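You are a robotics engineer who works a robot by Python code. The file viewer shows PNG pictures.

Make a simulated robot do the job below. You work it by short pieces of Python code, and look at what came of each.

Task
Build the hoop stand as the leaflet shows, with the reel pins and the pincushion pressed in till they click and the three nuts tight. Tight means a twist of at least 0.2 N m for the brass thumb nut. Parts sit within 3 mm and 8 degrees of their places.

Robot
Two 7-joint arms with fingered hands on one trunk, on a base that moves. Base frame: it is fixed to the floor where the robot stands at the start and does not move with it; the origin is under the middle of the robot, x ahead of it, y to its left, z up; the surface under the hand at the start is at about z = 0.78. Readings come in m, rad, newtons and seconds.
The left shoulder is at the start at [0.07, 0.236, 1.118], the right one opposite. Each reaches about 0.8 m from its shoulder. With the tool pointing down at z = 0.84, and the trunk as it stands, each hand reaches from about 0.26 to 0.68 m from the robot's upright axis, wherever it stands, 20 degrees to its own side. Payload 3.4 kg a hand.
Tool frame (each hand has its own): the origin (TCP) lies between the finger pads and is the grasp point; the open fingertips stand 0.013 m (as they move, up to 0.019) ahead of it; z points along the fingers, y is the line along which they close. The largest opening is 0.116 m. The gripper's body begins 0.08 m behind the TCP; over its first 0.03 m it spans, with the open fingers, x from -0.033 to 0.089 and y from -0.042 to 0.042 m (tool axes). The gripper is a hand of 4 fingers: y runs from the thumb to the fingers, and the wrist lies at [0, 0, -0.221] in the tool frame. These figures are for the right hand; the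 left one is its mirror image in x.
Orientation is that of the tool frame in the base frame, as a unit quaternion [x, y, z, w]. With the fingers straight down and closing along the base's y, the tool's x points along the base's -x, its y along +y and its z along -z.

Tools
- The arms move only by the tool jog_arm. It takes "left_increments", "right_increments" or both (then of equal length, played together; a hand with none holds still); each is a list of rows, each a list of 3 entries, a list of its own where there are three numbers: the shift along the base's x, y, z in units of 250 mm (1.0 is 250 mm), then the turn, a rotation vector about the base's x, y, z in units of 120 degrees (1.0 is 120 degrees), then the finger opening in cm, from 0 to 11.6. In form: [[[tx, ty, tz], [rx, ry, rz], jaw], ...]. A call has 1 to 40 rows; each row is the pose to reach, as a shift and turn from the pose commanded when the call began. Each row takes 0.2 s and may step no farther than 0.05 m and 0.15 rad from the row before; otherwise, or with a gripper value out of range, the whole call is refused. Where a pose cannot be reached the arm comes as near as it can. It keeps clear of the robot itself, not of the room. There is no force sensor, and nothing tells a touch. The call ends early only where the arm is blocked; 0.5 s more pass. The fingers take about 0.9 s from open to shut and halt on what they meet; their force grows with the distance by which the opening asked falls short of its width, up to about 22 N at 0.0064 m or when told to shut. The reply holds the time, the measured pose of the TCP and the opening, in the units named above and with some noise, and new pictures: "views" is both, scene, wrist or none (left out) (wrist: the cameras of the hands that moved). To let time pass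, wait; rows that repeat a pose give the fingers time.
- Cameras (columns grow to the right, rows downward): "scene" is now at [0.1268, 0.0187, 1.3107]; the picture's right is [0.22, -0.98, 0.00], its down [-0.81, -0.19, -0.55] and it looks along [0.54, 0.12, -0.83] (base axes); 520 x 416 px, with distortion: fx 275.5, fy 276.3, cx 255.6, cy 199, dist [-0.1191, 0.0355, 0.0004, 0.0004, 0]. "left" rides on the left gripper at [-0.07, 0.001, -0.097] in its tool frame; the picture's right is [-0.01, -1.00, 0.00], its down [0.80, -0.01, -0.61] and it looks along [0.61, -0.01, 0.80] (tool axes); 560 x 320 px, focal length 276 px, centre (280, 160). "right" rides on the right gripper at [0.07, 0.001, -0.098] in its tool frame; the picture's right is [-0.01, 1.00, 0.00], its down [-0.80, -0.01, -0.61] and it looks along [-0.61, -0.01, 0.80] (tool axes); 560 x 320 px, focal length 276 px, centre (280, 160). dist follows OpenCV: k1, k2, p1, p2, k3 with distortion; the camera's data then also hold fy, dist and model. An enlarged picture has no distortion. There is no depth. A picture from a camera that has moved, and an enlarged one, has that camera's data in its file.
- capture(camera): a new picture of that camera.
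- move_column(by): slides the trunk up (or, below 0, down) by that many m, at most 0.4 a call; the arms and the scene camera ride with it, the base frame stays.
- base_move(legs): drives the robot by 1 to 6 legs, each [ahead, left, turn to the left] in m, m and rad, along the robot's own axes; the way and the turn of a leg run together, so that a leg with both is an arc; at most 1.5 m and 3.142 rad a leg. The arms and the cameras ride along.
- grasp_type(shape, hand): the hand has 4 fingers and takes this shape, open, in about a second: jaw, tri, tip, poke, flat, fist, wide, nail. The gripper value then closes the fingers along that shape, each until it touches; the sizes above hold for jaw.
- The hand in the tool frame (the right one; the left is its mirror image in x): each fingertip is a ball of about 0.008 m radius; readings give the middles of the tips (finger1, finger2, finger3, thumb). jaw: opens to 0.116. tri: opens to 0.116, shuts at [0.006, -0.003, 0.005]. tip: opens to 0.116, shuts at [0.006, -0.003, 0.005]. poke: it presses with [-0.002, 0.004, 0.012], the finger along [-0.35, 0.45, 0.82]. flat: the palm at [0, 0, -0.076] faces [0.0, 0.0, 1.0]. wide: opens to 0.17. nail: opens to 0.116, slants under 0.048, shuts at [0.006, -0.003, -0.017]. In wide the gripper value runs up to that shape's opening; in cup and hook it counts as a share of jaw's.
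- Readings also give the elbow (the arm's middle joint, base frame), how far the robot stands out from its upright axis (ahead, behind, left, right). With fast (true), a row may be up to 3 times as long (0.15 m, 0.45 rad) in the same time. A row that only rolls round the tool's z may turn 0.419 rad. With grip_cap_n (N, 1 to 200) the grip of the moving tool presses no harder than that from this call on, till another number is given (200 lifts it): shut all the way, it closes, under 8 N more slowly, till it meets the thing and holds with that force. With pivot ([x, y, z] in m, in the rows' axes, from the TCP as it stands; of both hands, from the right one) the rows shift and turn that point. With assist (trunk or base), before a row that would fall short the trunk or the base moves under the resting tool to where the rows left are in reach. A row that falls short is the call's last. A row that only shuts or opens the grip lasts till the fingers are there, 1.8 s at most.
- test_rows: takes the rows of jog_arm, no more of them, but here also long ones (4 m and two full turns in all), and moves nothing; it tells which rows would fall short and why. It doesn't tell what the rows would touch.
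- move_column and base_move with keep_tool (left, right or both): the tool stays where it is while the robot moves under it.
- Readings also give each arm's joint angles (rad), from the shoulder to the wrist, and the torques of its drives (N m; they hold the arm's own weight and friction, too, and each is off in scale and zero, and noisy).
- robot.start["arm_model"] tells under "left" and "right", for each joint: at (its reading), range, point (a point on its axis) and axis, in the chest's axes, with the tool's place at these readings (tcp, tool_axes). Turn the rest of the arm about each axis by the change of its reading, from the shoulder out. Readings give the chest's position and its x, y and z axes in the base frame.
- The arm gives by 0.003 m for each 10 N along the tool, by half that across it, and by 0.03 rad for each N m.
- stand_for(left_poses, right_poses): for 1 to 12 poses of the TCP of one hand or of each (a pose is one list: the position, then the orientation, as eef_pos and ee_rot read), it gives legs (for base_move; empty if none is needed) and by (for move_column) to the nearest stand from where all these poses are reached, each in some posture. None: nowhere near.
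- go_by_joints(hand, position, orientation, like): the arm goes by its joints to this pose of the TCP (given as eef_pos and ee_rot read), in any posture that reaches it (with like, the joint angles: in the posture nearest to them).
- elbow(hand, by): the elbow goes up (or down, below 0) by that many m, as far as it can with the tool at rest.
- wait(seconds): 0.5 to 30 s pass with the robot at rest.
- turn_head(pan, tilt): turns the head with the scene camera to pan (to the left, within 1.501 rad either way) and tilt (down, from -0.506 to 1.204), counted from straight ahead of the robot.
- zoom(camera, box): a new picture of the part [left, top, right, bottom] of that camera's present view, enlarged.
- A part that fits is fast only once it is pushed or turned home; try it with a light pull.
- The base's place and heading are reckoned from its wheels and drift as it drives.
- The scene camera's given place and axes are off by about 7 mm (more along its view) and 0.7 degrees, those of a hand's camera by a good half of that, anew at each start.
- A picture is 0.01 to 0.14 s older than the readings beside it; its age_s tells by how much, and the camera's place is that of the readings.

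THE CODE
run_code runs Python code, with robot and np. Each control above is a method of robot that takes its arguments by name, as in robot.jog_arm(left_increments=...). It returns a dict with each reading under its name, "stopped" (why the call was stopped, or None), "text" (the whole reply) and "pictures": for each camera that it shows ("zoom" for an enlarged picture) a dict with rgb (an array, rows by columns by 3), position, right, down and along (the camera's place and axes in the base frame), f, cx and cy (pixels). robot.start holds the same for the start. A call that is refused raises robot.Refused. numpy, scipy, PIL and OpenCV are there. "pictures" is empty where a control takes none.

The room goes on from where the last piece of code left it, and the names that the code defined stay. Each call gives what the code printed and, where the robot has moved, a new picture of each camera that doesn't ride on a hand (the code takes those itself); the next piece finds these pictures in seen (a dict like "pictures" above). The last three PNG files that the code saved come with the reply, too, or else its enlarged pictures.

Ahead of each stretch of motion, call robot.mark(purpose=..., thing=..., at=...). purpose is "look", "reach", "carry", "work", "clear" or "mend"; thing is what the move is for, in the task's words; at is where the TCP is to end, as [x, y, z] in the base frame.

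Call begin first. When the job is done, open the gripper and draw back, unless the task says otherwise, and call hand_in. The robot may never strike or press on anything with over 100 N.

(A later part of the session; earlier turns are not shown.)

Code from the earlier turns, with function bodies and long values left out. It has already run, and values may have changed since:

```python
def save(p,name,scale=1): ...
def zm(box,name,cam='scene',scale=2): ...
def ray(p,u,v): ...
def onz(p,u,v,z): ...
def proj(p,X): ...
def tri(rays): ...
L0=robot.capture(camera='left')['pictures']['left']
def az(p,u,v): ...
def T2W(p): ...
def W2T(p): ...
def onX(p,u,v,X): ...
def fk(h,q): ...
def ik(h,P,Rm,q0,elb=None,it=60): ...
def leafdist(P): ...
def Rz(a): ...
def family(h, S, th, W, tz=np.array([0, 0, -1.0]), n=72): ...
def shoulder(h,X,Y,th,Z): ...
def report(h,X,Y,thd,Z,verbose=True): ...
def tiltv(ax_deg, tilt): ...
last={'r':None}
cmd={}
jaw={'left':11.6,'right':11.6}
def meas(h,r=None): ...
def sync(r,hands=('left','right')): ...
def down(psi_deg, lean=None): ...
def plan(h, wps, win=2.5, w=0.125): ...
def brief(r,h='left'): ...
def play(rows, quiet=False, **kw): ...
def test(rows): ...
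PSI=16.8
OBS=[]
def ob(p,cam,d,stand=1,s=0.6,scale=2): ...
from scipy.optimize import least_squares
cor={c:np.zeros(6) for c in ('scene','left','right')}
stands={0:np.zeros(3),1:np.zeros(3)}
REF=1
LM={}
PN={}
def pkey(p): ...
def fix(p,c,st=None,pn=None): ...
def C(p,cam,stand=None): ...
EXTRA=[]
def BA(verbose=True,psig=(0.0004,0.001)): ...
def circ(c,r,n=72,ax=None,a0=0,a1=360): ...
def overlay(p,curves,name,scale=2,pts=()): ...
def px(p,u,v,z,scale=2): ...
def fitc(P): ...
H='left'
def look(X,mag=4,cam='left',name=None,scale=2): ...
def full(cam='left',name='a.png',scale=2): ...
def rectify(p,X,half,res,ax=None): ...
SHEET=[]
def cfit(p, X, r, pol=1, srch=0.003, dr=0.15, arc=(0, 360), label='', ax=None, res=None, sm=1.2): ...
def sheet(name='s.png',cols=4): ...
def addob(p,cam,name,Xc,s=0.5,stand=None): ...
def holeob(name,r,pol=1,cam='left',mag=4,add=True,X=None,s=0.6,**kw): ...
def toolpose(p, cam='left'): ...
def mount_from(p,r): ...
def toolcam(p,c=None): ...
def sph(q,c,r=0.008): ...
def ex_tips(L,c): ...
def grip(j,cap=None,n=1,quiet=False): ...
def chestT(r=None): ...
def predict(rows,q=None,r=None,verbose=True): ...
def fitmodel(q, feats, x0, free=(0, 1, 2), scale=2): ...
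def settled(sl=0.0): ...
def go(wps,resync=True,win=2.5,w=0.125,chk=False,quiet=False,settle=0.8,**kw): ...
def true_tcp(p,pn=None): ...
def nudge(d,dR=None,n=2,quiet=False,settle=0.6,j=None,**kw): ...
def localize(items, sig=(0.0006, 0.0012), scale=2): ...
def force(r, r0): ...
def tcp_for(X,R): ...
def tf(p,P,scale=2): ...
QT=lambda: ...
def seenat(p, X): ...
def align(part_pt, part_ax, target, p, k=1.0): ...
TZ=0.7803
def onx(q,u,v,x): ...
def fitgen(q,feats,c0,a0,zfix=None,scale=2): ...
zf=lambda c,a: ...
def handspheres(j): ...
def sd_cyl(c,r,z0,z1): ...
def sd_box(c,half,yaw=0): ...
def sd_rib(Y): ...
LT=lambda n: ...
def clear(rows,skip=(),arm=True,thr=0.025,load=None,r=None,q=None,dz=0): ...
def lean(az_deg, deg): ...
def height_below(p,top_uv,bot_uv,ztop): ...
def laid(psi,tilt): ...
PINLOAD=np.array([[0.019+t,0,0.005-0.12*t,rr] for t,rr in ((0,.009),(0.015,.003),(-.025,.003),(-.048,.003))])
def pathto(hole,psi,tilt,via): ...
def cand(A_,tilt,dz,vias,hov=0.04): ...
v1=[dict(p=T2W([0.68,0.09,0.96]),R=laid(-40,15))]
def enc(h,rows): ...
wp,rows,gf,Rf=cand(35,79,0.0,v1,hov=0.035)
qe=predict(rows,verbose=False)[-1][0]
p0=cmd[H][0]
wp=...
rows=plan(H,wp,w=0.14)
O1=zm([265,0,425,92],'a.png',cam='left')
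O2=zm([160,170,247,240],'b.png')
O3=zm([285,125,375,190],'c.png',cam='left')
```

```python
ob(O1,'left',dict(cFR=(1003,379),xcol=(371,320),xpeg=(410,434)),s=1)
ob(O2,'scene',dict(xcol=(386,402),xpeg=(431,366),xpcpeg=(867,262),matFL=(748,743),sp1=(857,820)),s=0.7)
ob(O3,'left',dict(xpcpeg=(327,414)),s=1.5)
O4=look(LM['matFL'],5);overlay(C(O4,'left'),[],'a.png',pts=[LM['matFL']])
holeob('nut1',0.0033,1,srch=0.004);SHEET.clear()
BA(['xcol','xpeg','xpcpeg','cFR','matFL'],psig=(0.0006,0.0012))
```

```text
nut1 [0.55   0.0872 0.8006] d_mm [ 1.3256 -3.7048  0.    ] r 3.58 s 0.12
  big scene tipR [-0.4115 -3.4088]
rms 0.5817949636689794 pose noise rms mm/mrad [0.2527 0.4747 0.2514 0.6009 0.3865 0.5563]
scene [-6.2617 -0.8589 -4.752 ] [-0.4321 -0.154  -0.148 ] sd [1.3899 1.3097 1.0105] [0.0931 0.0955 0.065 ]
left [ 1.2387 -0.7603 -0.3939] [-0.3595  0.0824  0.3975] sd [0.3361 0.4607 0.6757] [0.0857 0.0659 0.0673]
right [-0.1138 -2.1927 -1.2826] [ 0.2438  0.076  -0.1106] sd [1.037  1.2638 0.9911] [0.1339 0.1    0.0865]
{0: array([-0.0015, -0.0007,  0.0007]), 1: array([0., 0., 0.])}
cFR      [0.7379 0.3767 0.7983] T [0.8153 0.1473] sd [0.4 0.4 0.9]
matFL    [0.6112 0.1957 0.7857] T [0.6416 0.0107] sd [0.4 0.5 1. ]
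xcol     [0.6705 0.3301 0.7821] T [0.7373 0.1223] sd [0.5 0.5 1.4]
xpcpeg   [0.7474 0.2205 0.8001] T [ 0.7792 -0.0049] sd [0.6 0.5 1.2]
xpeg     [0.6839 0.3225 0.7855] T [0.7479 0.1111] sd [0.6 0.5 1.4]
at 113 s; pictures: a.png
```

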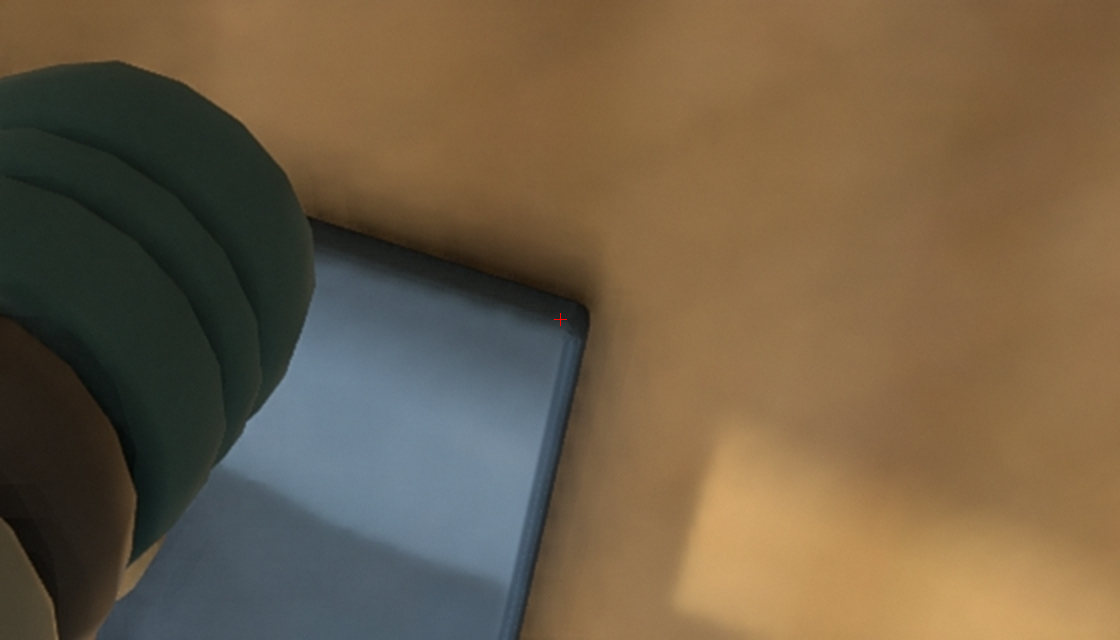

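```python
OBS.pop()
PLATE={'pch','hR','hL','footF','footR','footL','tipF','tipR','tipL','cFR','cNR'}
i_pull=[i for i,o in enumerate(OBS) if o['name']=='pin1top' and abs(o['uv'][0]-289.25)<0.3][0]
i_pin=[i for i,o in enumerate(OBS) if o['name']=='hL' and o['cam']=='scene' and abs(o['uv'][0]-149.25)<0.3][0]
print(i_pull,i_pin,len(OBS))
for i,o in enumerate(OBS):
    if o['name'] in PLATE:
        if o['stand']==0: o['stand']=10
        elif i<i_pull: o['stand']=11
        elif i<i_pin: o['stand']=12
for s_ in (10,11,12): stands[s_]=np.zeros(3)
import inspect
def BA(verbose=True,psig=(0.0006,0.0012)):
    names=sorted({o['name'] for o in OBS});cnt={n:len({pkey(o['p']) for o in OBS if o['name']==n}) for n in names}
    names=[n for n in names if cnt[n]>1];O=[o for o in OBS if o['name'] in names]
    for n in names:
        if n not in LM: LM[n]=tri([ray(C(o['p'],o['cam'],o['stand']),*o['uv']) for o in O if o['name']==n])[0]
    keys=sorted({pkey(o['p']) for o in O});cams=list(cor);sts=[s for s in stands if s!=REF]
    x0=np.concatenate([cor[c] for c in cams]+[stands[s] for s in sts]+[PN.get(k,np.zeros(6)) for k in keys]+[LM[n] for n in names])
    i1=18;i2=i1+3*len(sts);i3=i2+6*len(keys);groups={}
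    for o in O: groups.setdefault((pkey(o['p']),o['p']['f'],o['p']['cx'],o['p']['cy'],o['stand']),[]).append(o)
    G=[(g[0]['p'],cams.index(g[0]['cam']),sts.index(g[0]['stand']) if g[0]['stand']!=REF else -1,keys.index(k[0]),np.array([names.index(o['name']) for o in g]),np.array([o['uv'] for o in g]),np.array([o['s'] for o in g]),g) for k,g in groups.items()]
    sig=np.r_[[.005]*3,[.008]*3,[.003]*3,[.005]*3,[.003]*3,[.005]*3,[.01,.01,.02]*len(sts),([psig[0]]*3+[psig[1]]*3)*len(keys)]
    def res(x):
        X=x[i3:].reshape(-1,3);out=[]
        for p,ci,si,ki,ni,uv,s,g in G:
            q=fix(p,x[6*ci:6*ci+6],x[i1+3*si:i1+3*si+3] if si>=0 else None,x[i2+6*ki:i2+6*ki+6])
            out.append(((proj(q,X[ni])-uv)/s[:,None]).ravel())
        L=dict(zip(names,X));ex=[np.atleast_1d(f(L,{c:x[6*i:6*i+6] for i,c in enumerate(cams)})) for f in EXTRA]
        if 10 in sts: ex.append((x[i1+3*sts.index(10):][:3]-x[i1+3*sts.index(0):][:3]-x[i1+3*sts.index(11):][:3])/1e-5)
        return np.concatenate(out+[x[:i3]/sig]+ex)
    s=least_squares(res,x0,x_scale=1e-3,loss='soft_l1',f_scale=2.0,max_nfev=20);x=s.x
    for i,c in enumerate(cams): cor[c]=x[6*i:6*i+6]
    for i,st in enumerate(sts): stands[st]=x[i1+3*i:i1+3*i+3]
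    for i,k in enumerate(keys): PN[k]=x[i2+6*i:i2+6*i+6]
    sd=np.sqrt(np.diag(np.linalg.pinv(s.jac.T@s.jac)))
    for i,n in enumerate(names): LM[n]=x[i3+3*i:i3+3*i+3]
    rr=res(x);k=0
    for p,ci,si,ki,ni,uv,s_,g in G:
        for o in g:
            if np.linalg.norm(rr[k:k+2])>3: print('  big',o['cam'],o['name'],rr[k:k+2])
            k+=2
    print('rms',round(np.sqrt(np.mean(rr[:k]**2)),2),'pose noise',(np.sqrt((x[i2:i3].reshape(-1,6)**2).mean(0))*1000).round(2))
    print('left',cor['left'][:3]*1000,np.degrees(cor['left'][3:]))
    c0=T2W([0.68,0.29,0])
    print({k:(((Rz(v[2])@c0-c0)[:2]+v[:2])*1000).round(1).tolist()+[round(np.degrees(v[2]),2)] for k,v in stands.items() if k>=10})
    for i,n in enumerate(names):
        if verbose is True or (verbose and n in verbose): print(f'{n:8s}',LM[n],'T',W2T(LM[n])[:2],'sd',(sd[i3+3*i:i3+3*i+3]*1000).round(1))
ob(O4,'left',dict(matFL=(582,336)),s=2.5)
BA(['xcol','xpeg','xpcpeg','cFR','matFL','hL','pch'])
```

```text
166 172 188
  big scene tipR [-0.4022 -3.6502]
  big left matFL [-4.4002  1.3405]
rms 0.64 pose noise [0.26 0.46 0.26 0.59 0.39 0.55]
left [ 1.2685 -0.7669 -0.4253] [-0.3581  0.0824  0.396 ]
{10: [-1.2, -0.1, np.float64(0.02)], 11: [0.2, 0.1, np.float64(-0.01)], 12: [0.1, 0.0, np.float64(0.0)]}
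cFR      [0.738  0.3767 0.7984] T [0.8154 0.1473] sd [0.6 0.7 1. ]
hL       [0.4698 0.4972 0.7984] T [0.5934 0.3402] sd [0.5 0.6 1. ]
matFL    [0.6112 0.1957 0.7857] T [0.6417 0.0107] sd [0.4 0.5 1.1]
pch      [0.692  0.4032 0.7984] T [0.779 0.186] sd [0.5 0.7 0.9]
xcol     [0.6705 0.3301 0.7821] T [0.7373 0.1222] sd [0.7 0.6 1.7]
xpcpeg   [0.7474 0.2205 0.8001] T [ 0.7792 -0.005 ] sd [0.8 0.6 1.4]
xpeg     [0.6839 0.3225 0.7855] T [0.7479 0.111 ] sd [0.7 0.6 1.7]
at 113 s; pictures: none, as the robot has not moved
```

```python
cO1,cO2=C(O1,'left'),C(O2,'scene')
COL=px(cO1,371,320,TZ+0.009);TIP=px(cO2,236,520,TZ+0.003)+(COL-px(cO2,386,402,TZ+0.009))
print(W2T(COL),W2T(px(cO2,386,402,TZ+.009)),W2T(TIP),W2T(px(cO1,243,0,TZ+.0045)))
u=W2T(COL-px(cO1,243,0,TZ+.0045));paz=np.degrees(np.arctan2(u[1],u[0]));print(paz)
r=robot.grasp_type(shape='nail',hand='left');last['r']=r;jaw[H]=11.6;print(r['left_fingertips'],r['left_gripper_width'])
Rn=down(PSI+paz)
robot.mark(purpose='mend',thing='reel pin (pick it up from the table)',at=[float(x) for x in COL-Rn.apply([-0.019,0,0])])
r=go([dict(p=COL-Rn.apply([-0.019,0,0])+[0,0,0.05],R=Rn,j=2.8,v=0.025)],resync=False,chk=True)
print(r['left_fingertips']);full('left','a.png');look(COL+[0,0,0.06],6,'scene',name='b.png');
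```

```text
[0.7357 0.1236 0.7893] [0.733  0.12   0.7893] [0.7005 0.158  0.7833] [0.7058 0.1517 0.7848]
-43.17740949811736
[[-0.018, 0.0663, 0.0052], [0.0195, 0.0659, 0.0044], [0.0188, -0.0657, 0.0043], [-0.019, -0.0662, 0.0046]] 0.1161
pred q [ 0.92  1.12 -1.57  1.32  1.42 -0.93 -1.63] elbow [0.5456 0.243  1.2448] max ik err 0.0 min leaf clearance 0.146 at row 7 of 8 end 0.146 shelf 0.071
t=116.5 stop=None left p=[0.6848 0.3216 0.84  ] err_mm=[-0.7632 -0.9603  0.7   ] rot_err_deg=[ 0.   -0.    0.14] w=0.0276
   q=[0.951, 1.134, -1.618, 1.36, 1.415, -0.922, -1.604] tq=[8.34, 5.54, 4.44, 0.52, -0.09, 0.03, 0.01] elbowT=[0.5481 0.247  1.2483] chest=[0.2056, -0.0464, 1.3325]
   settled [0.6831 0.3245 0.8412] err_mm [-2.46  1.91  1.94] [-0.11 -0.04  0.09]
[[-0.0187, 0.0218, -0.018], [0.0192, 0.0199, -0.0183], [0.0184, -0.0192, -0.0188], [-0.0188, -0.023, -0.0188]]
at 116 s; pictures: scene, a.png, b.png
```

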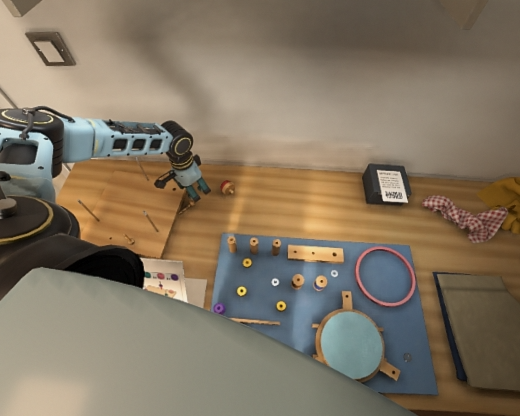

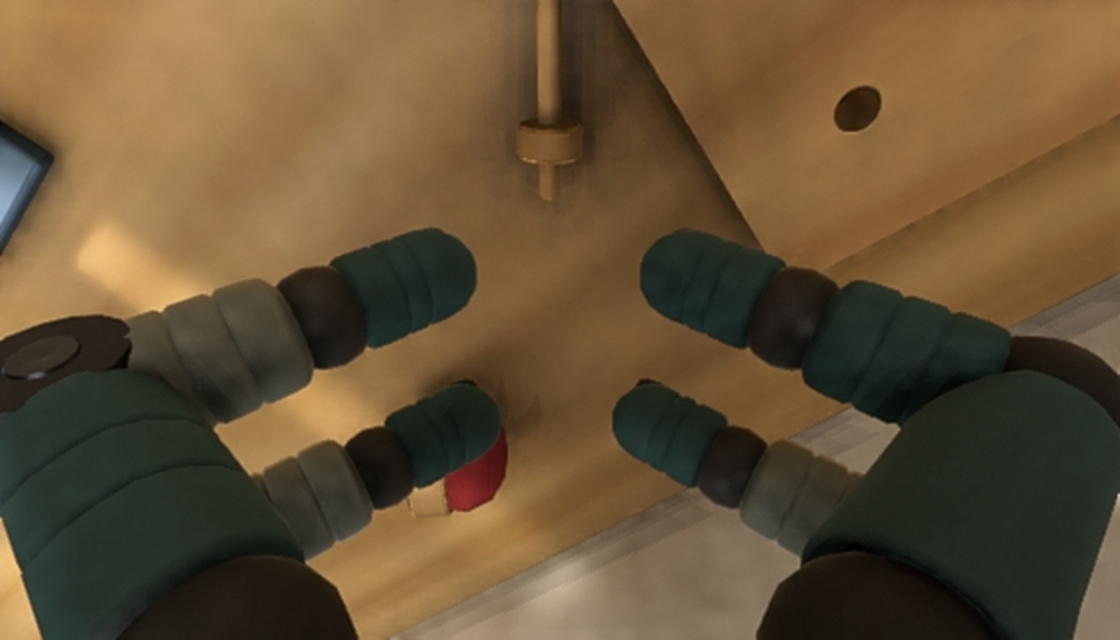

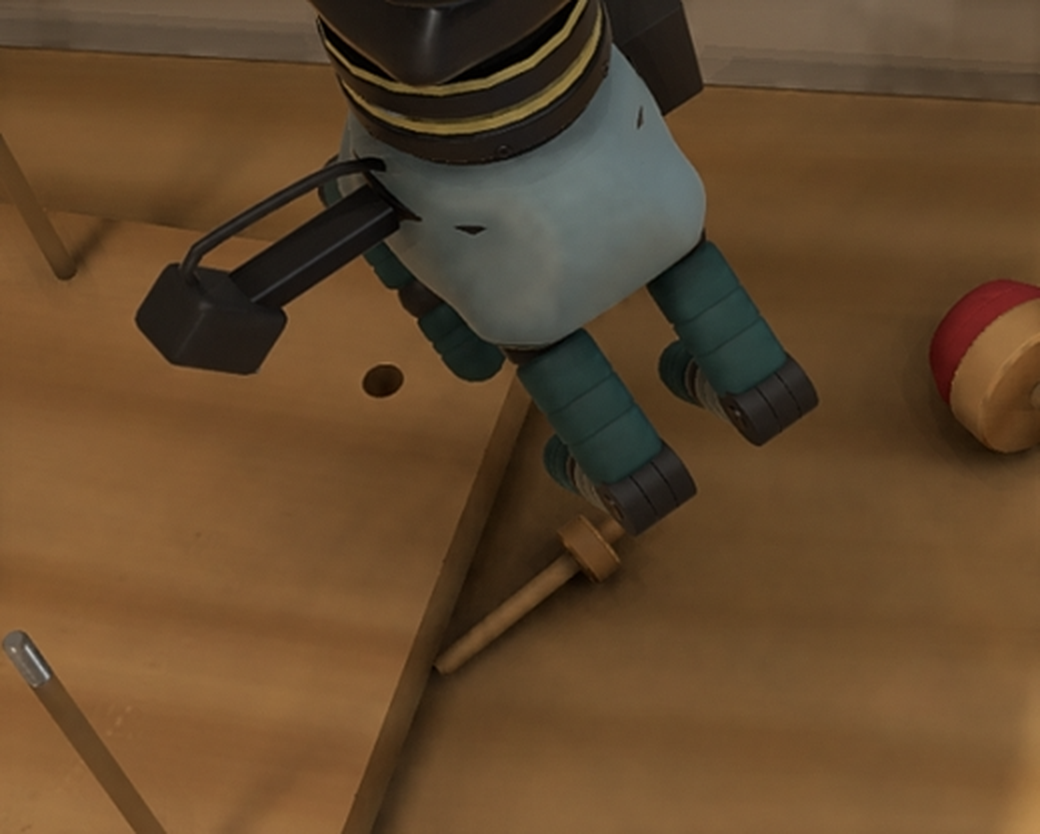

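```python
q=toolcam(L0);print('nail DIP',onx(q,793,316,-0.019),'PIP',onx(q,1060,395,-0.019),'tip',onx(q,690,274,-0.019))
holeob('pch',0.0054,1,srch=0.005);SHEET.clear()
P_1=zm([215,30,335,110],'a.png',cam='left');P_2=zm([205,170,355,250],'b.png',cam='left');P_3=look(LM['matFL'],5,name='c.png',scale=1)
```

```text
nail DIP [-0.019  -0.0355 -0.0296] PIP [-0.019  -0.0644 -0.0465] tip [-0.019  -0.022  -0.0178]
pch [0.6907 0.403  0.7984] d_mm [-1.2661 -0.2104  0.    ] r 5.57 s 0.84
at 116 s; pictures: a.png, b.png, c.png
```

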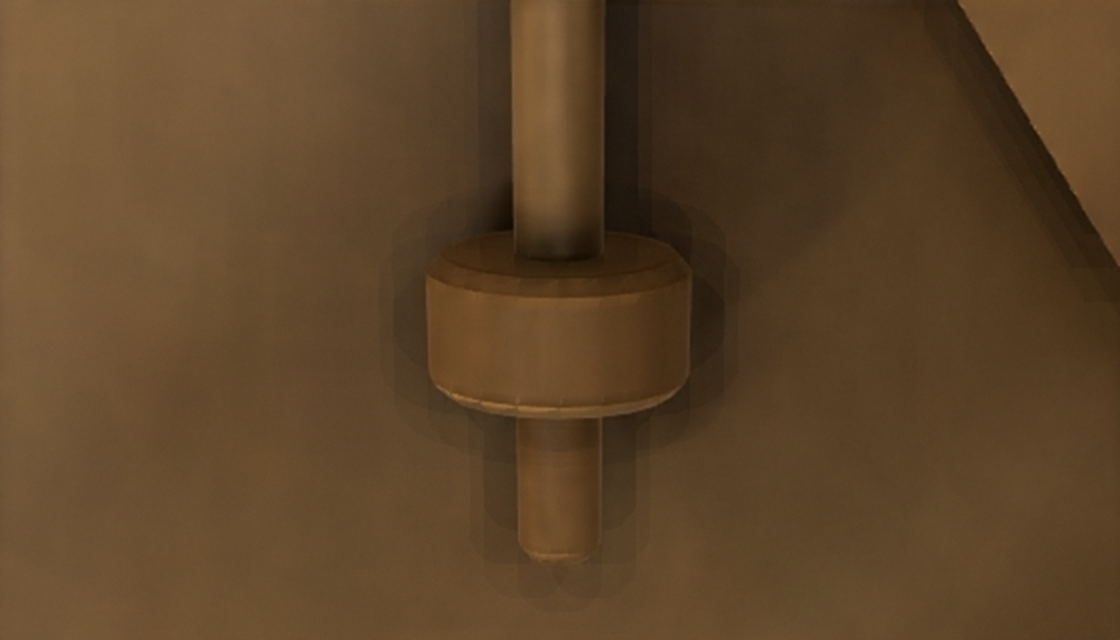

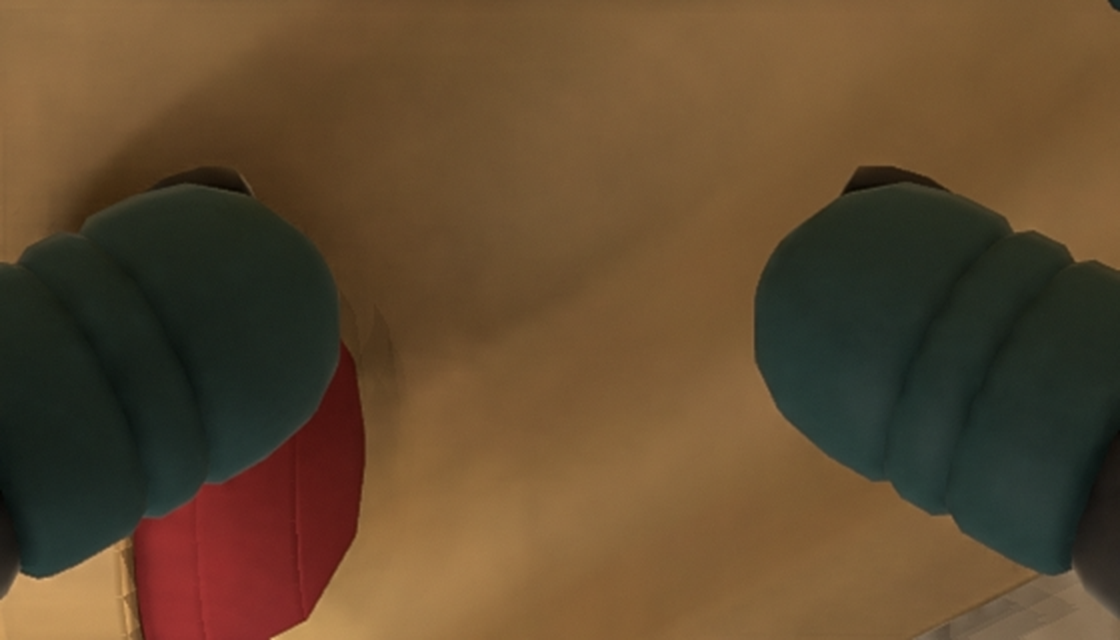

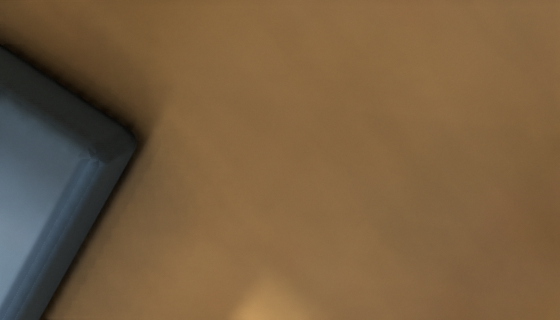

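```python
OBS[:]=[o for o in OBS if o['name']!='matFL']
ob(P_1,'left',dict(xcol=(558,320),xpeg=(560,548)),s=1.5)
BA(['xcol','xpeg','xpcpeg','pch'])
c_=C(P_1,'left');o,d=ray(c_,279,160);dep=0.018*P_1['f']/132;print('by size',o+d*dep/(d@c_['along']),'at z=.789',px(c_,558,320,0.7893))
```

```text
rms 0.56 pose noise [0.3  0.37 0.2  0.43 0.34 0.4 ]
left [ 1.084  -0.8342 -0.2502] [-0.4234  0.1119  0.3321]
{10: [-2.3, -0.2, np.float64(-0.5)], 11: [-0.5, 0.2, np.float64(-0.53)], 12: [0.1, 0.7, np.float64(-0.2)]}
pch      [0.6911 0.4024 0.7987] T [0.7779 0.1855] sd [0.5 0.5 0.9]
xcol     [0.6689 0.3288 0.7854] T [0.7354 0.1214] sd [0.6 0.5 1.6]
xpcpeg   [0.7465 0.2201 0.8019] T [ 0.7782 -0.005 ] sd [0.8 0.5 1.3]
xpeg     [0.6829 0.3216 0.7881] T [0.7467 0.1105] sd [0.6 0.5 1.5]
by size [0.6678 0.3292 0.7885] at z=.789 [0.6675 0.3293 0.7893]
at 116 s; pictures: none, as the robot has not moved
```

```python
SHAPE={'s':'nail'}
_hs=handspheres
def handspheres(j):
    S,nm=_hs(j)
    if SHAPE['s']=='nail' and j<5.5:
        ty=j/200+0.007;k=0
        for sx in (-1,1):
            for sy in (-1,1):
                ch=np.array([[.019*sx,ty*sy,-.0178,.0088],[.019*sx,(ty+.0135)*sy,-.0296,.0088],[.019*sx,(ty+.042)*sy,-.0465,.0135],[.019*sx,.03*sy,-.082,.0125]])
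                for a,b in zip(ch[:-1],ch[1:]):
                    for t in np.linspace(0,1,4,endpoint=False): S[k]=a*(1-t)+b*t;k+=1
    return S,nm
NN=np.array([-0.019,0,-0.0178]);NF=np.array([0.019,0,-0.0178])
COL=np.array([0.6678,0.3292,0.7888]);ua=Rn.apply([1,0,0])
PEG=COL+ua*0.0137+[0,0,0.0015]
tp,tR=true_tcp(P_1);d=PEG-(tp+tR.apply(NN));print(d*1000)
R2=down(PSI-85);PEG2=T2W([0.719,0.080,0.7908])
off_=cmd[H][0]-tp
clear([(PEG-Rn.apply(NN),Rn,1.6),(PEG+ua*0.012-Rn.apply(NN),Rn,0.6),((PEG+PEG2)/2-down(PSI-64).apply(NN),down(PSI-64),0.6),(PEG2-R2.apply(NN),R2,2.8)],thr=0.03)
r=nudge(d+[0,0,0.006],n=5,j=1.7)
print(r['left_fingertips']);P_4=look(PEG,2.5,name='a.png')
```

```text
[ 13.4213  -9.6013 -68.5275]
4 rows; pc -9mm(f1-1,3), table 1mm(f-1-1,0), plate 3mm(f-1-1,0)
   ik err 0.0 joint margin 0.79 end q [ 0.88  0.92 -1.7   1.21  1.36 -0.8  -2.21] elbow [0.5576 0.2012 1.2106]
t=118.1 stop=None left p=[0.6977 0.3122 0.7768] err_mm=[-1.2845 -0.7591  0.0275] rot_err_deg=[-0.09  0.14  0.14] w=0.0185
   q=[0.85, 0.908, -1.599, 1.033, 1.475, -0.834, -1.721] tq=[9.15, 5.73, 3.42, 0.1, -0.07, 0.05, 0.02] elbowT=[0.5594 0.2025 1.2031] chest=[0.2058, -0.0465, 1.3325]
   settled [0.6968 0.3144 0.7771] err_mm [-2.14  1.46  0.31] [-0.18  0.22  0.06]
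[[-0.0193, 0.017, -0.0185], [0.0183, 0.0147, -0.0176], [0.0186, -0.0161, -0.0182], [-0.0193, -0.0173, -0.0183]]
at 118 s; pictures: scene, a.png
```

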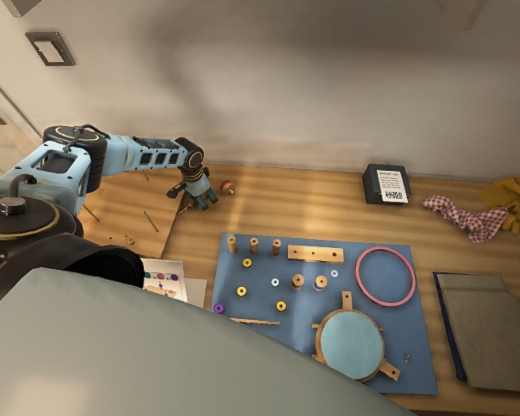

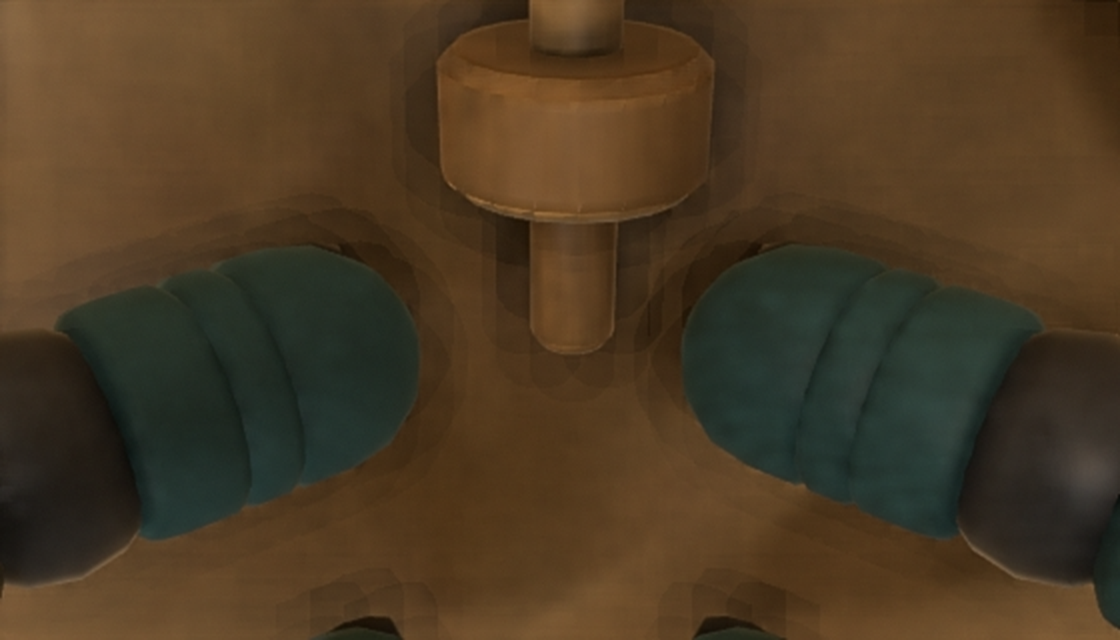

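```python
q=toolcam(P_4);o,d=ray(q,576/2,122/2);cT=o+d*(0.018*P_4['f']/138)/(d@q['along']);pT=cT+[0.0137,0,-0.0015];print('collar',cT,'peg point',pT,'to go',(pT-NN)*1000)
tp,tR=true_tcp(P_4);print('world z of collar',(tp+tR.apply(cT))[2])
R2=down(PSI-82);PEG2=T2W([0.692,0.084,0.7908])
dd=cmd[H][1].apply(pT-NN);dd[2]=max(dd[2],-0.0055)
r=nudge(dd,n=2,settle=0)
r=grip(0,cap=1.5)
P_5=zm([190,90,370,193],'a.png',cam='left',scale=1.5)
p0=cmd[H][0];P0=p0+cmd[H][1].apply(NN);zz=P0[2]+0.001
wp=[dict(p=P0+ua*0.008+[0,0,0.001]-Rn.apply(NN),v=0.008),dict(p=np.r_[((P0+PEG2)/2+T2W([0.004,-0.004,0]))[:2],zz]-down(PSI-62).apply(NN),R=down(PSI-62),v=0.014),dict(p=np.r_[PEG2[:2],zz]-R2.apply(NN),R=R2,v=0.014)]
clear(plan(H,wp,w=0.08)+[(wp[-1]['p'],R2,2.8)],thr=0.02)
```

```text
collar [-0.0327 -0.0011 -0.0115] peg point [-0.019  -0.0011 -0.013 ] to go [-0.0368 -1.1497  4.8298]
world z of collar 0.7886175856614427
t=119.1 stop=None left p=[0.6976 0.3137 0.7702] err_mm=[-1.8623 -0.3054 -1.7426] rot_err_deg=[0.03 0.11 0.14] w=0.0166
   q=[0.84, 0.885, -1.592, 0.991, 1.489, -0.826, -1.745] tq=[8.44, 5.45, 3.03, -0.09, -0.13, -0.04, 0.02] elbowT=[0.557  0.1948 1.2016] chest=[0.2049, -0.0474, 1.3331]
t=119.9 stop=None left p=[0.6975 0.3139 0.7704] err_mm=[-1.9623 -0.1054 -1.5426] rot_err_deg=[0.03 0.11 0.14] w=0.0
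   q=[0.84, 0.885, -1.592, 0.991, 1.487, -0.827, -1.745] tq=[8.88, 4.98, 3.07, 0.03, 0.02, -0.03, -0.03] elbowT=[0.557  0.1948 1.2016] chest=[0.2048, -0.0472, 1.3331]
   tips [[-0.0185, 0.0104, -0.0177], [0.0189, 0.0069, -0.0175], [0.018, -0.0073, -0.0172], [-0.0188, -0.0077, -0.0164]]
13 rows; table 1mm(f-1-1,0), plate 7mm(f-1-1,0), pc 10mm(f1-1,12)
   ik err 0.0 joint margin 0.87 end q [ 0.85  0.98 -1.7   1.33  1.28 -0.78 -2.07] elbow [0.5491 0.2167 1.2153]
at 120 s; pictures: scene, a.png
```

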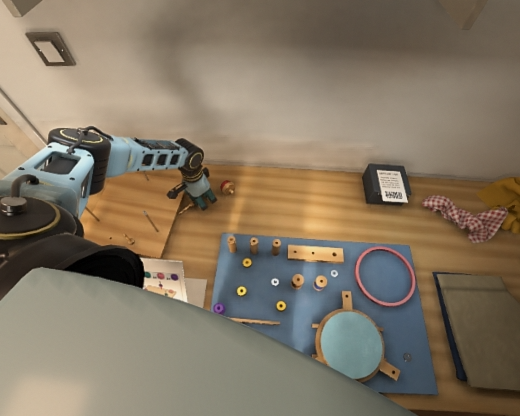

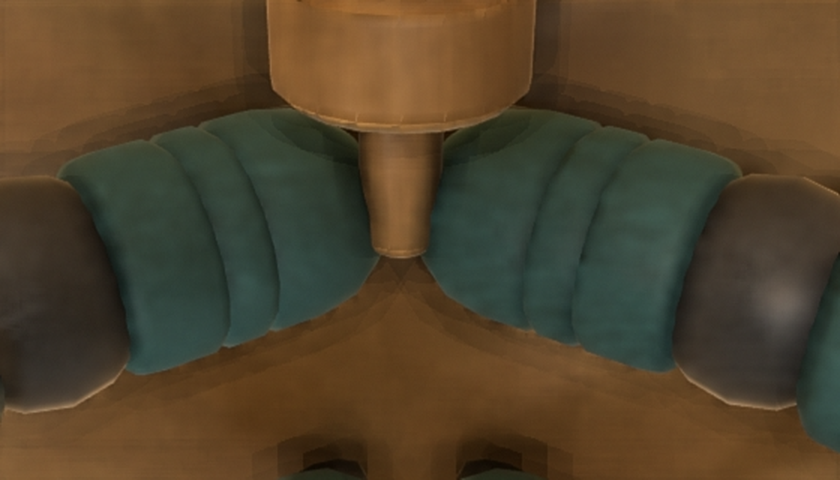

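```python
r=go(wp,resync=False,w=0.08);print(r['left_fingertips'])
P_6=zm([190,90,370,193],'a.png',cam='left',scale=1.5);full('left','b.png',1.5);
```

```text
t=122.8 stop=None left p=[0.6456 0.263  0.7729] err_mm=[-0.556  -0.1771 -0.0426] rot_err_deg=[-0.19  0.12  0.27] w=0.0013
   q=[0.867, 0.993, -1.721, 1.363, 1.269, -0.782, -2.039] tq=[7.91, 4.41, 4.04, 0.41, 0.01, -0.01, 0.03] elbowT=[0.553  0.223  1.2197] chest=[0.2052, -0.0469, 1.3329]
   settled [0.6451 0.2633 0.7743] err_mm [-1.04  0.14  1.35] [-0.24  0.19  0.09]
[[-0.0185, 0.0104, -0.0177], [0.0188, 0.0072, -0.0181], [0.0188, -0.0083, -0.018], [-0.0188, -0.0077, -0.0164]]
at 123 s; pictures: scene, a.png, b.png
```

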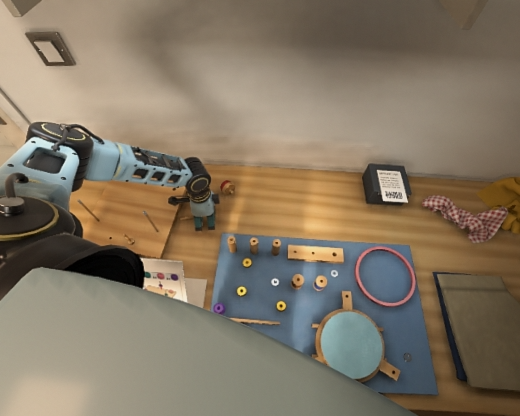

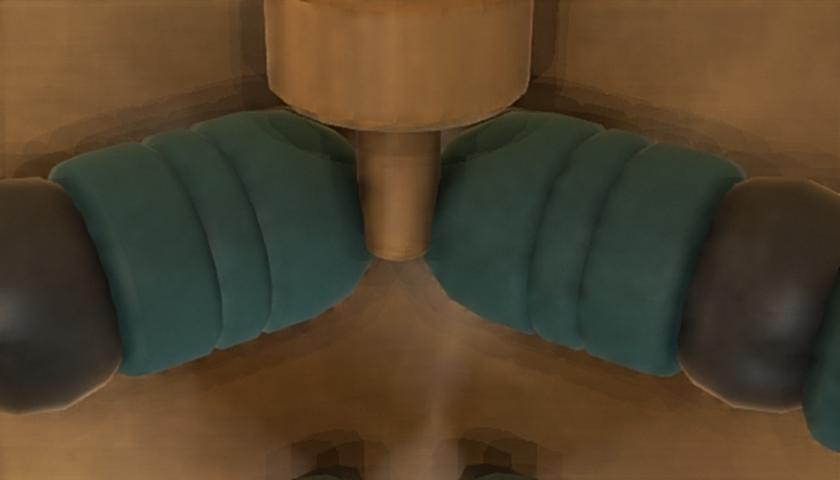

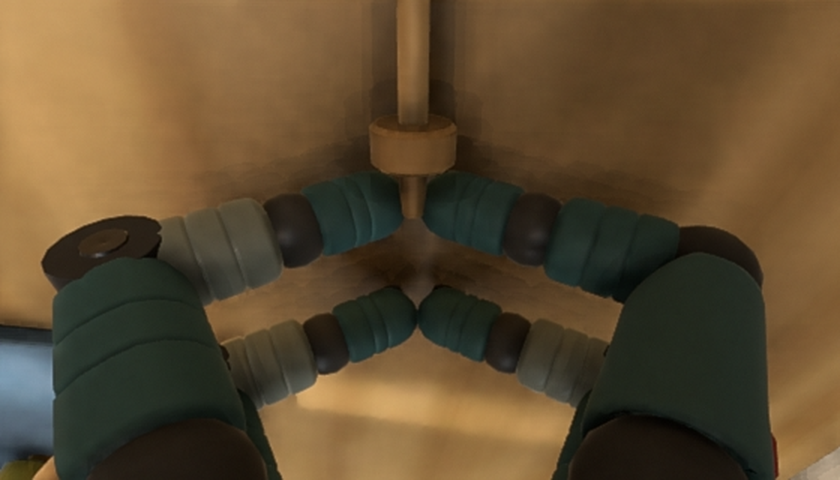

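```python
r=nudge([0,0,-0.002],n=1,settle=0,quiet=True)
r=grip(2.9,quiet=True)
P_7=zm([190,50,370,153],'b.png',cam='left',scale=1.5)
p0=cmd[H][0]
clear([(p0+R2.apply([-0.0517*t,0,0]),R2,2.9) for t in (0,.5,1)],thr=0.02)
r=go([dict(p=p0+R2.apply([-0.0517,0,0])+[0,0,0.001],v=0.015)],resync=False,win=1.5);print(r['left_fingertips'])
P_8=zm([170,90,390,240],'a.png',cam='left')
```

```text
3 rows; table -0mm(f-1-1,0), plate 6mm(f-1-1,2), pc 10mm(f1-1,0)
   ik err 0.0 joint margin 0.84 end q [ 0.82  1.08 -1.72  1.35  1.33 -0.71 -2.16] elbow [0.5376 0.2412 1.2267]
t=126.2 stop=None left p=[0.6247 0.3082 0.7727] err_mm=[ 0.2297 -1.9092  0.7574] rot_err_deg=[-0.19  0.12  0.27] w=0.0285
   q=[0.822, 1.101, -1.716, 1.386, 1.311, -0.721, -2.136] tq=[7.03, 6.23, 3.86, 0.61, -0.1, -0.03, 0.03] elbowT=[0.5386 0.2476 1.2275] chest=[0.2057, -0.0462, 1.3309]
   settled [0.624  0.3111 0.7727] err_mm [-0.43  0.97  0.78] [-0.24  0.13  0.21]
[[-0.019, 0.0222, -0.0178], [0.0187, 0.0215, -0.0167], [0.0191, -0.0229, -0.0167], [-0.0194, -0.022, -0.0172]]
at 126 s; pictures: scene, b.png, a.png
```

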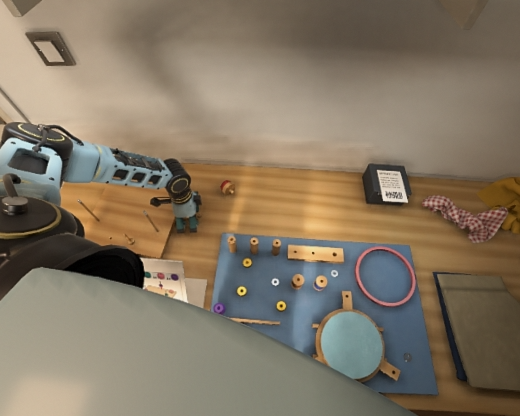

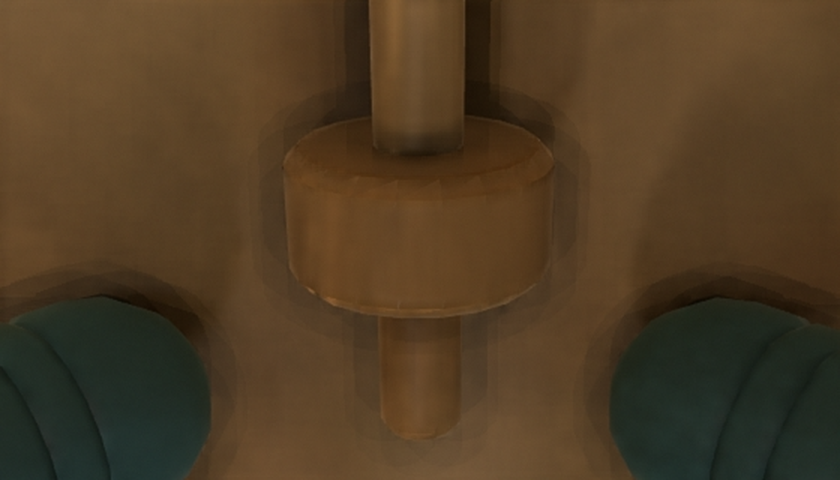

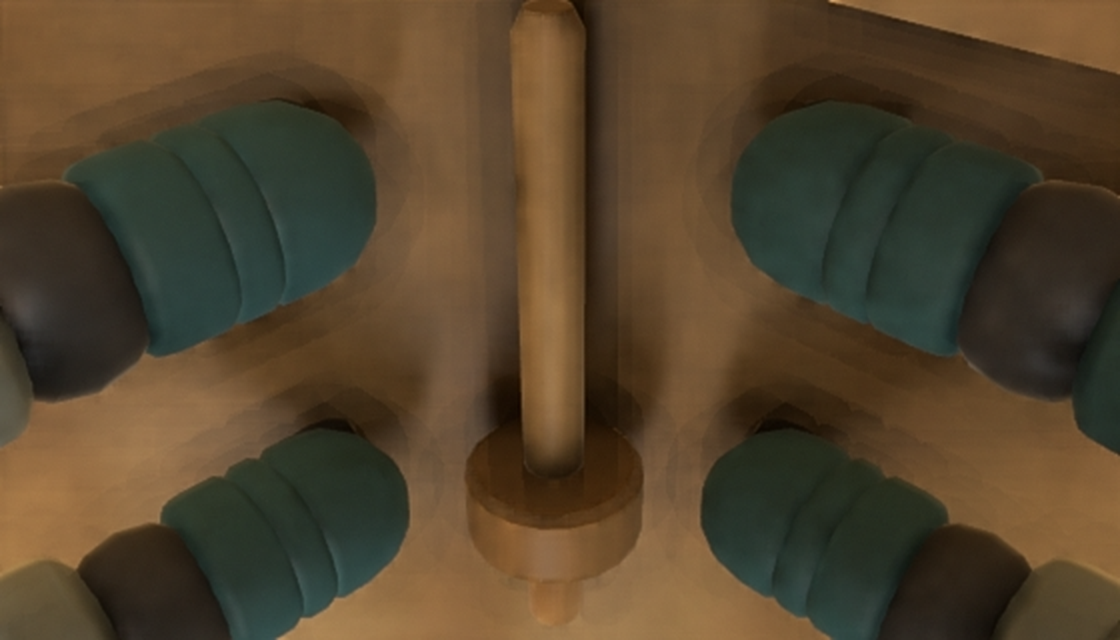

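```python
r=nudge(R2.apply([-0.0003,0,0.003]),n=1,settle=0)
r=grip(0,cap=1.5)
P_8=zm([170,90,390,240],'a.png',cam='left',scale=1.5)
r=nudge([0,0,0.024],n=3);print(r['left_fingertips'])
P_9=zm([170,90,390,240],'b.png',cam='left',scale=1.5)
```

```text
t=126.9 stop=None left p=[0.6229 0.3091 0.771 ] err_mm=[-1.4445 -1.2815  2.0574] rot_err_deg=[-0.16 -0.03  0.27] w=0.0288
   q=[0.82, 1.098, -1.714, 1.379, 1.311, -0.717, -2.14] tq=[5.85, 5.09, 2.46, 0.89, 0.1, 0.0, 0.02] elbowT=[0.538  0.2432 1.2272] chest=[0.2054, -0.0463, 1.3316]
t=127.7 stop=None left p=[0.623  0.3089 0.7707] err_mm=[-1.3445 -1.4815  1.7574] rot_err_deg=[-0.25  0.03  0.27] w=0.0111
   q=[0.819, 1.098, -1.714, 1.379, 1.314, -0.716, -2.142] tq=[5.65, 5.37, 2.43, 0.78, 0.14, -0.1, -0.04] elbowT=[0.538  0.2432 1.2272] chest=[0.2056, -0.0462, 1.3315]
   tips [[-0.0192, 0.0134, -0.0179], [0.0187, 0.015, -0.0167], [0.0185, -0.015, -0.0164], [-0.0186, -0.0122, -0.0182]]
t=128.9 stop=None left p=[0.624  0.3103 0.7932] err_mm=[-0.3445 -0.0815  0.2574] rot_err_deg=[-0.16 -0.03  0.27] w=0.0003
   q=[0.85, 1.166, -1.7, 1.477, 1.293, -0.764, -2.117] tq=[7.38, 5.49, 3.95, 0.29, 0.06, -0.04, -0.07] elbowT=[0.5368 0.2577 1.2432] chest=[0.2058, -0.0462, 1.3316]
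   settled [0.6247 0.3118 0.7949] err_mm [0.37 1.44 1.98] [-0.19  0.22  0.13]
[[-0.0187, 0.0071, -0.0154], [0.019, 0.0079, -0.0174], [0.0184, -0.0091, -0.0177], [-0.0188, -0.0067, -0.0156]]
at 129 s; pictures: scene, a.png, b.png
```

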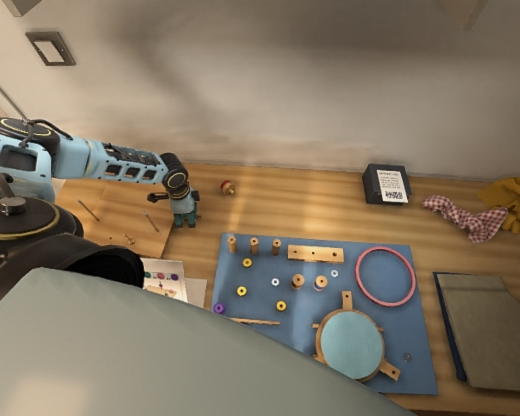

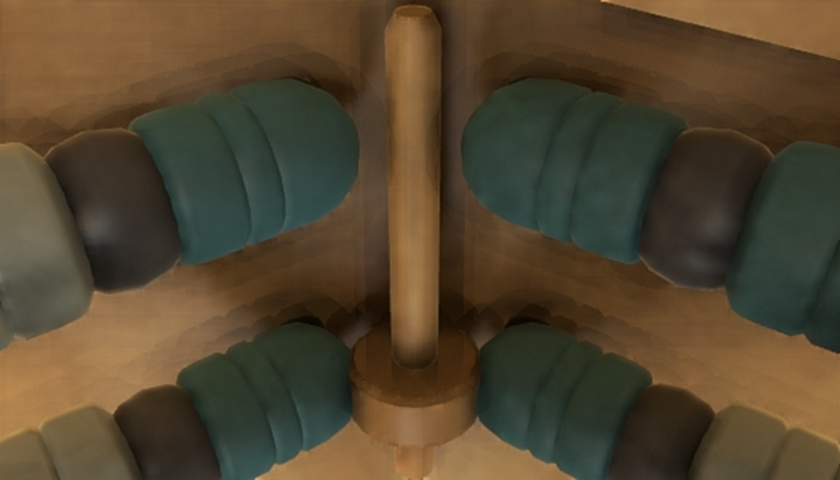

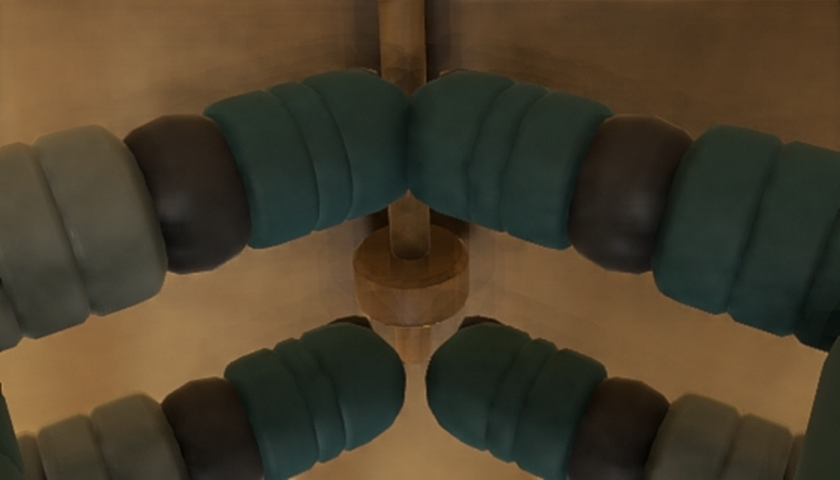

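```python
r=nudge([0,0,0],n=1,j=2.8,settle=0,quiet=True)
r=nudge([0,0,0.7712-cmd[H][0][2]],n=3)
P_8=zm([170,90,390,240],'a.png',cam='left',scale=1.5)
r=grip(0,cap=2.5)
P_9=zm([170,90,390,240],'b.png',cam='left',scale=1.5)
```

```text
t=130.8 stop=None left p=[0.6232 0.3107 0.7733] err_mm=[-1.1445  0.3185  2.1   ] rot_err_deg=[-0.19  0.12  0.27] w=0.0284
   q=[0.81, 1.105, -1.702, 1.381, 1.314, -0.719, -2.147] tq=[6.55, 4.76, 3.3, 0.47, 0.01, 0.05, 0.01] elbowT=[0.5348 0.249  1.2272] chest=[0.2054, -0.0464, 1.3316]
   settled [0.6235 0.3139 0.7713] err_mm [-0.83  3.52  0.1 ] [-0.25  0.2   0.1 ]
t=131.6 stop=None left p=[0.6238 0.311  0.7702] err_mm=[-0.5445  0.6185 -1.    ] rot_err_deg=[-0.19  0.12  0.27] w=0.0108
   q=[0.81, 1.103, -1.702, 1.382, 1.311, -0.719, -2.145] tq=[7.0, 5.96, 3.33, 0.47, -0.02, 0.0, -0.04] elbowT=[0.5348 0.249  1.2272] chest=[0.2054, -0.0465, 1.3316]
   tips [[-0.0188, 0.0127, -0.0176], [0.0188, 0.0148, -0.0165], [0.0185, -0.0148, -0.017], [-0.0188, -0.0119, -0.0178]]
at 132 s; pictures: scene, a.png, b.png
```

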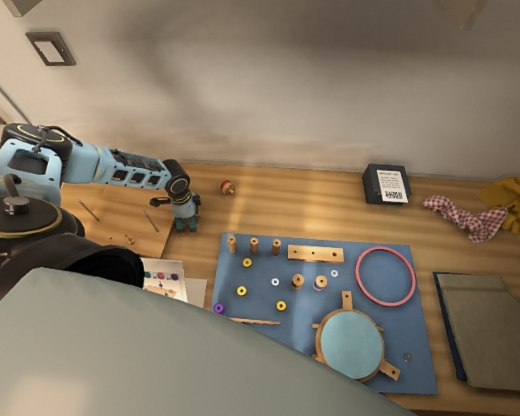

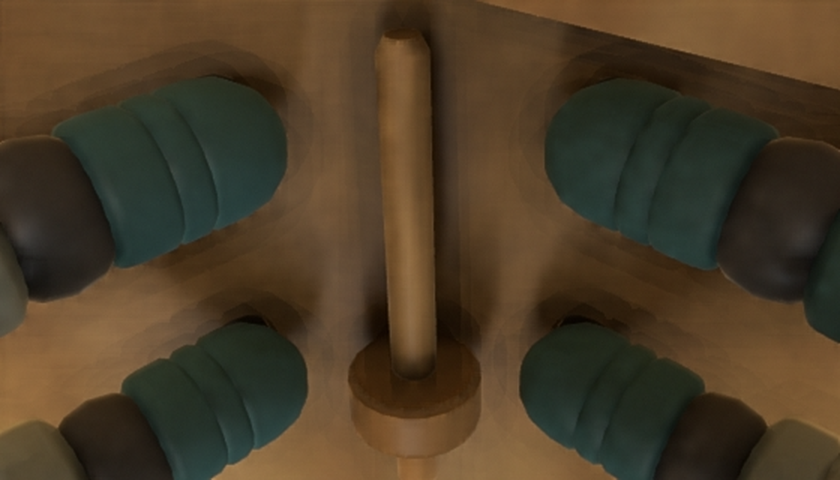

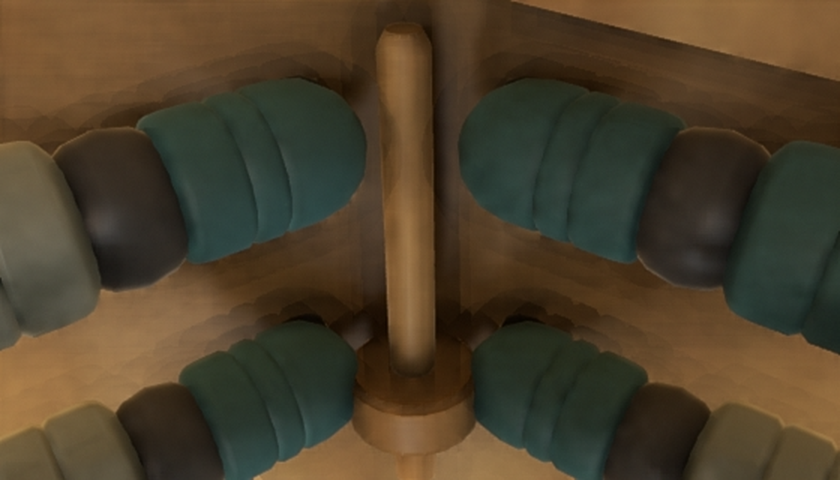

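```python
r=nudge([0,0,0.012],n=4);print(r['left_fingertips'])
P_9=zm([170,90,390,240],'a.png',cam='left',scale=1.5);Q1=zm([235,170,325,225],'b.png',cam='left',scale=1.5)
```

```text
t=133.2 stop=None left p=[0.625  0.3108 0.7837] err_mm=[0.6555 0.4185 0.5   ] rot_err_deg=[-0.19  0.12  0.27] w=0.0061
   q=[0.826, 1.134, -1.695, 1.428, 1.302, -0.744, -2.133] tq=[7.56, 6.36, 3.89, 0.76, -0.03, -0.06, 0.0] elbowT=[0.5358 0.2534 1.2332] chest=[0.2057, -0.0462, 1.3316]
   settled [0.6259 0.3122 0.7844] err_mm [1.57 1.78 1.16] [-0.28  0.15  0.3 ]
[[-0.0189, 0.0074, -0.0185], [0.0195, 0.0149, -0.0176], [0.0188, -0.015, -0.0177], [-0.0189, -0.0079, -0.0188]]
at 133 s; pictures: scene, a.png, b.png
```

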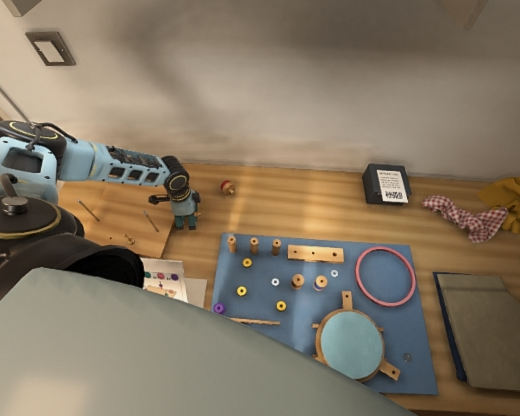

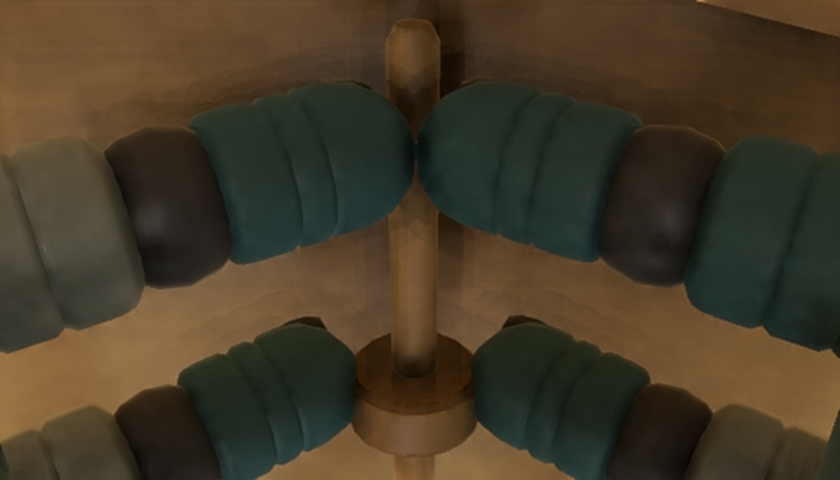

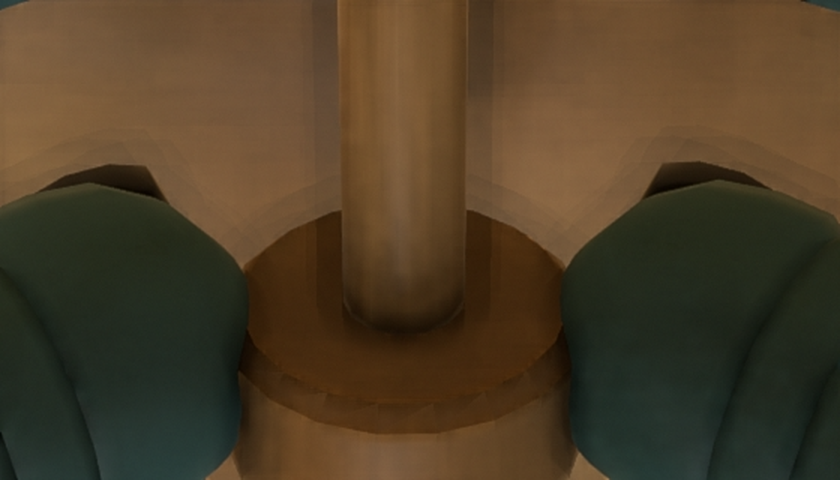

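```python
import inspect
p=full('left','a.png'); s=full('scene','b.png')
z=look(cmd['left'][0]+cmd['left'][1].apply([0.005,0,-0.0178]),3,'left','c.png')
```

```text
at 133 s; pictures: a.png, b.png, c.png
```

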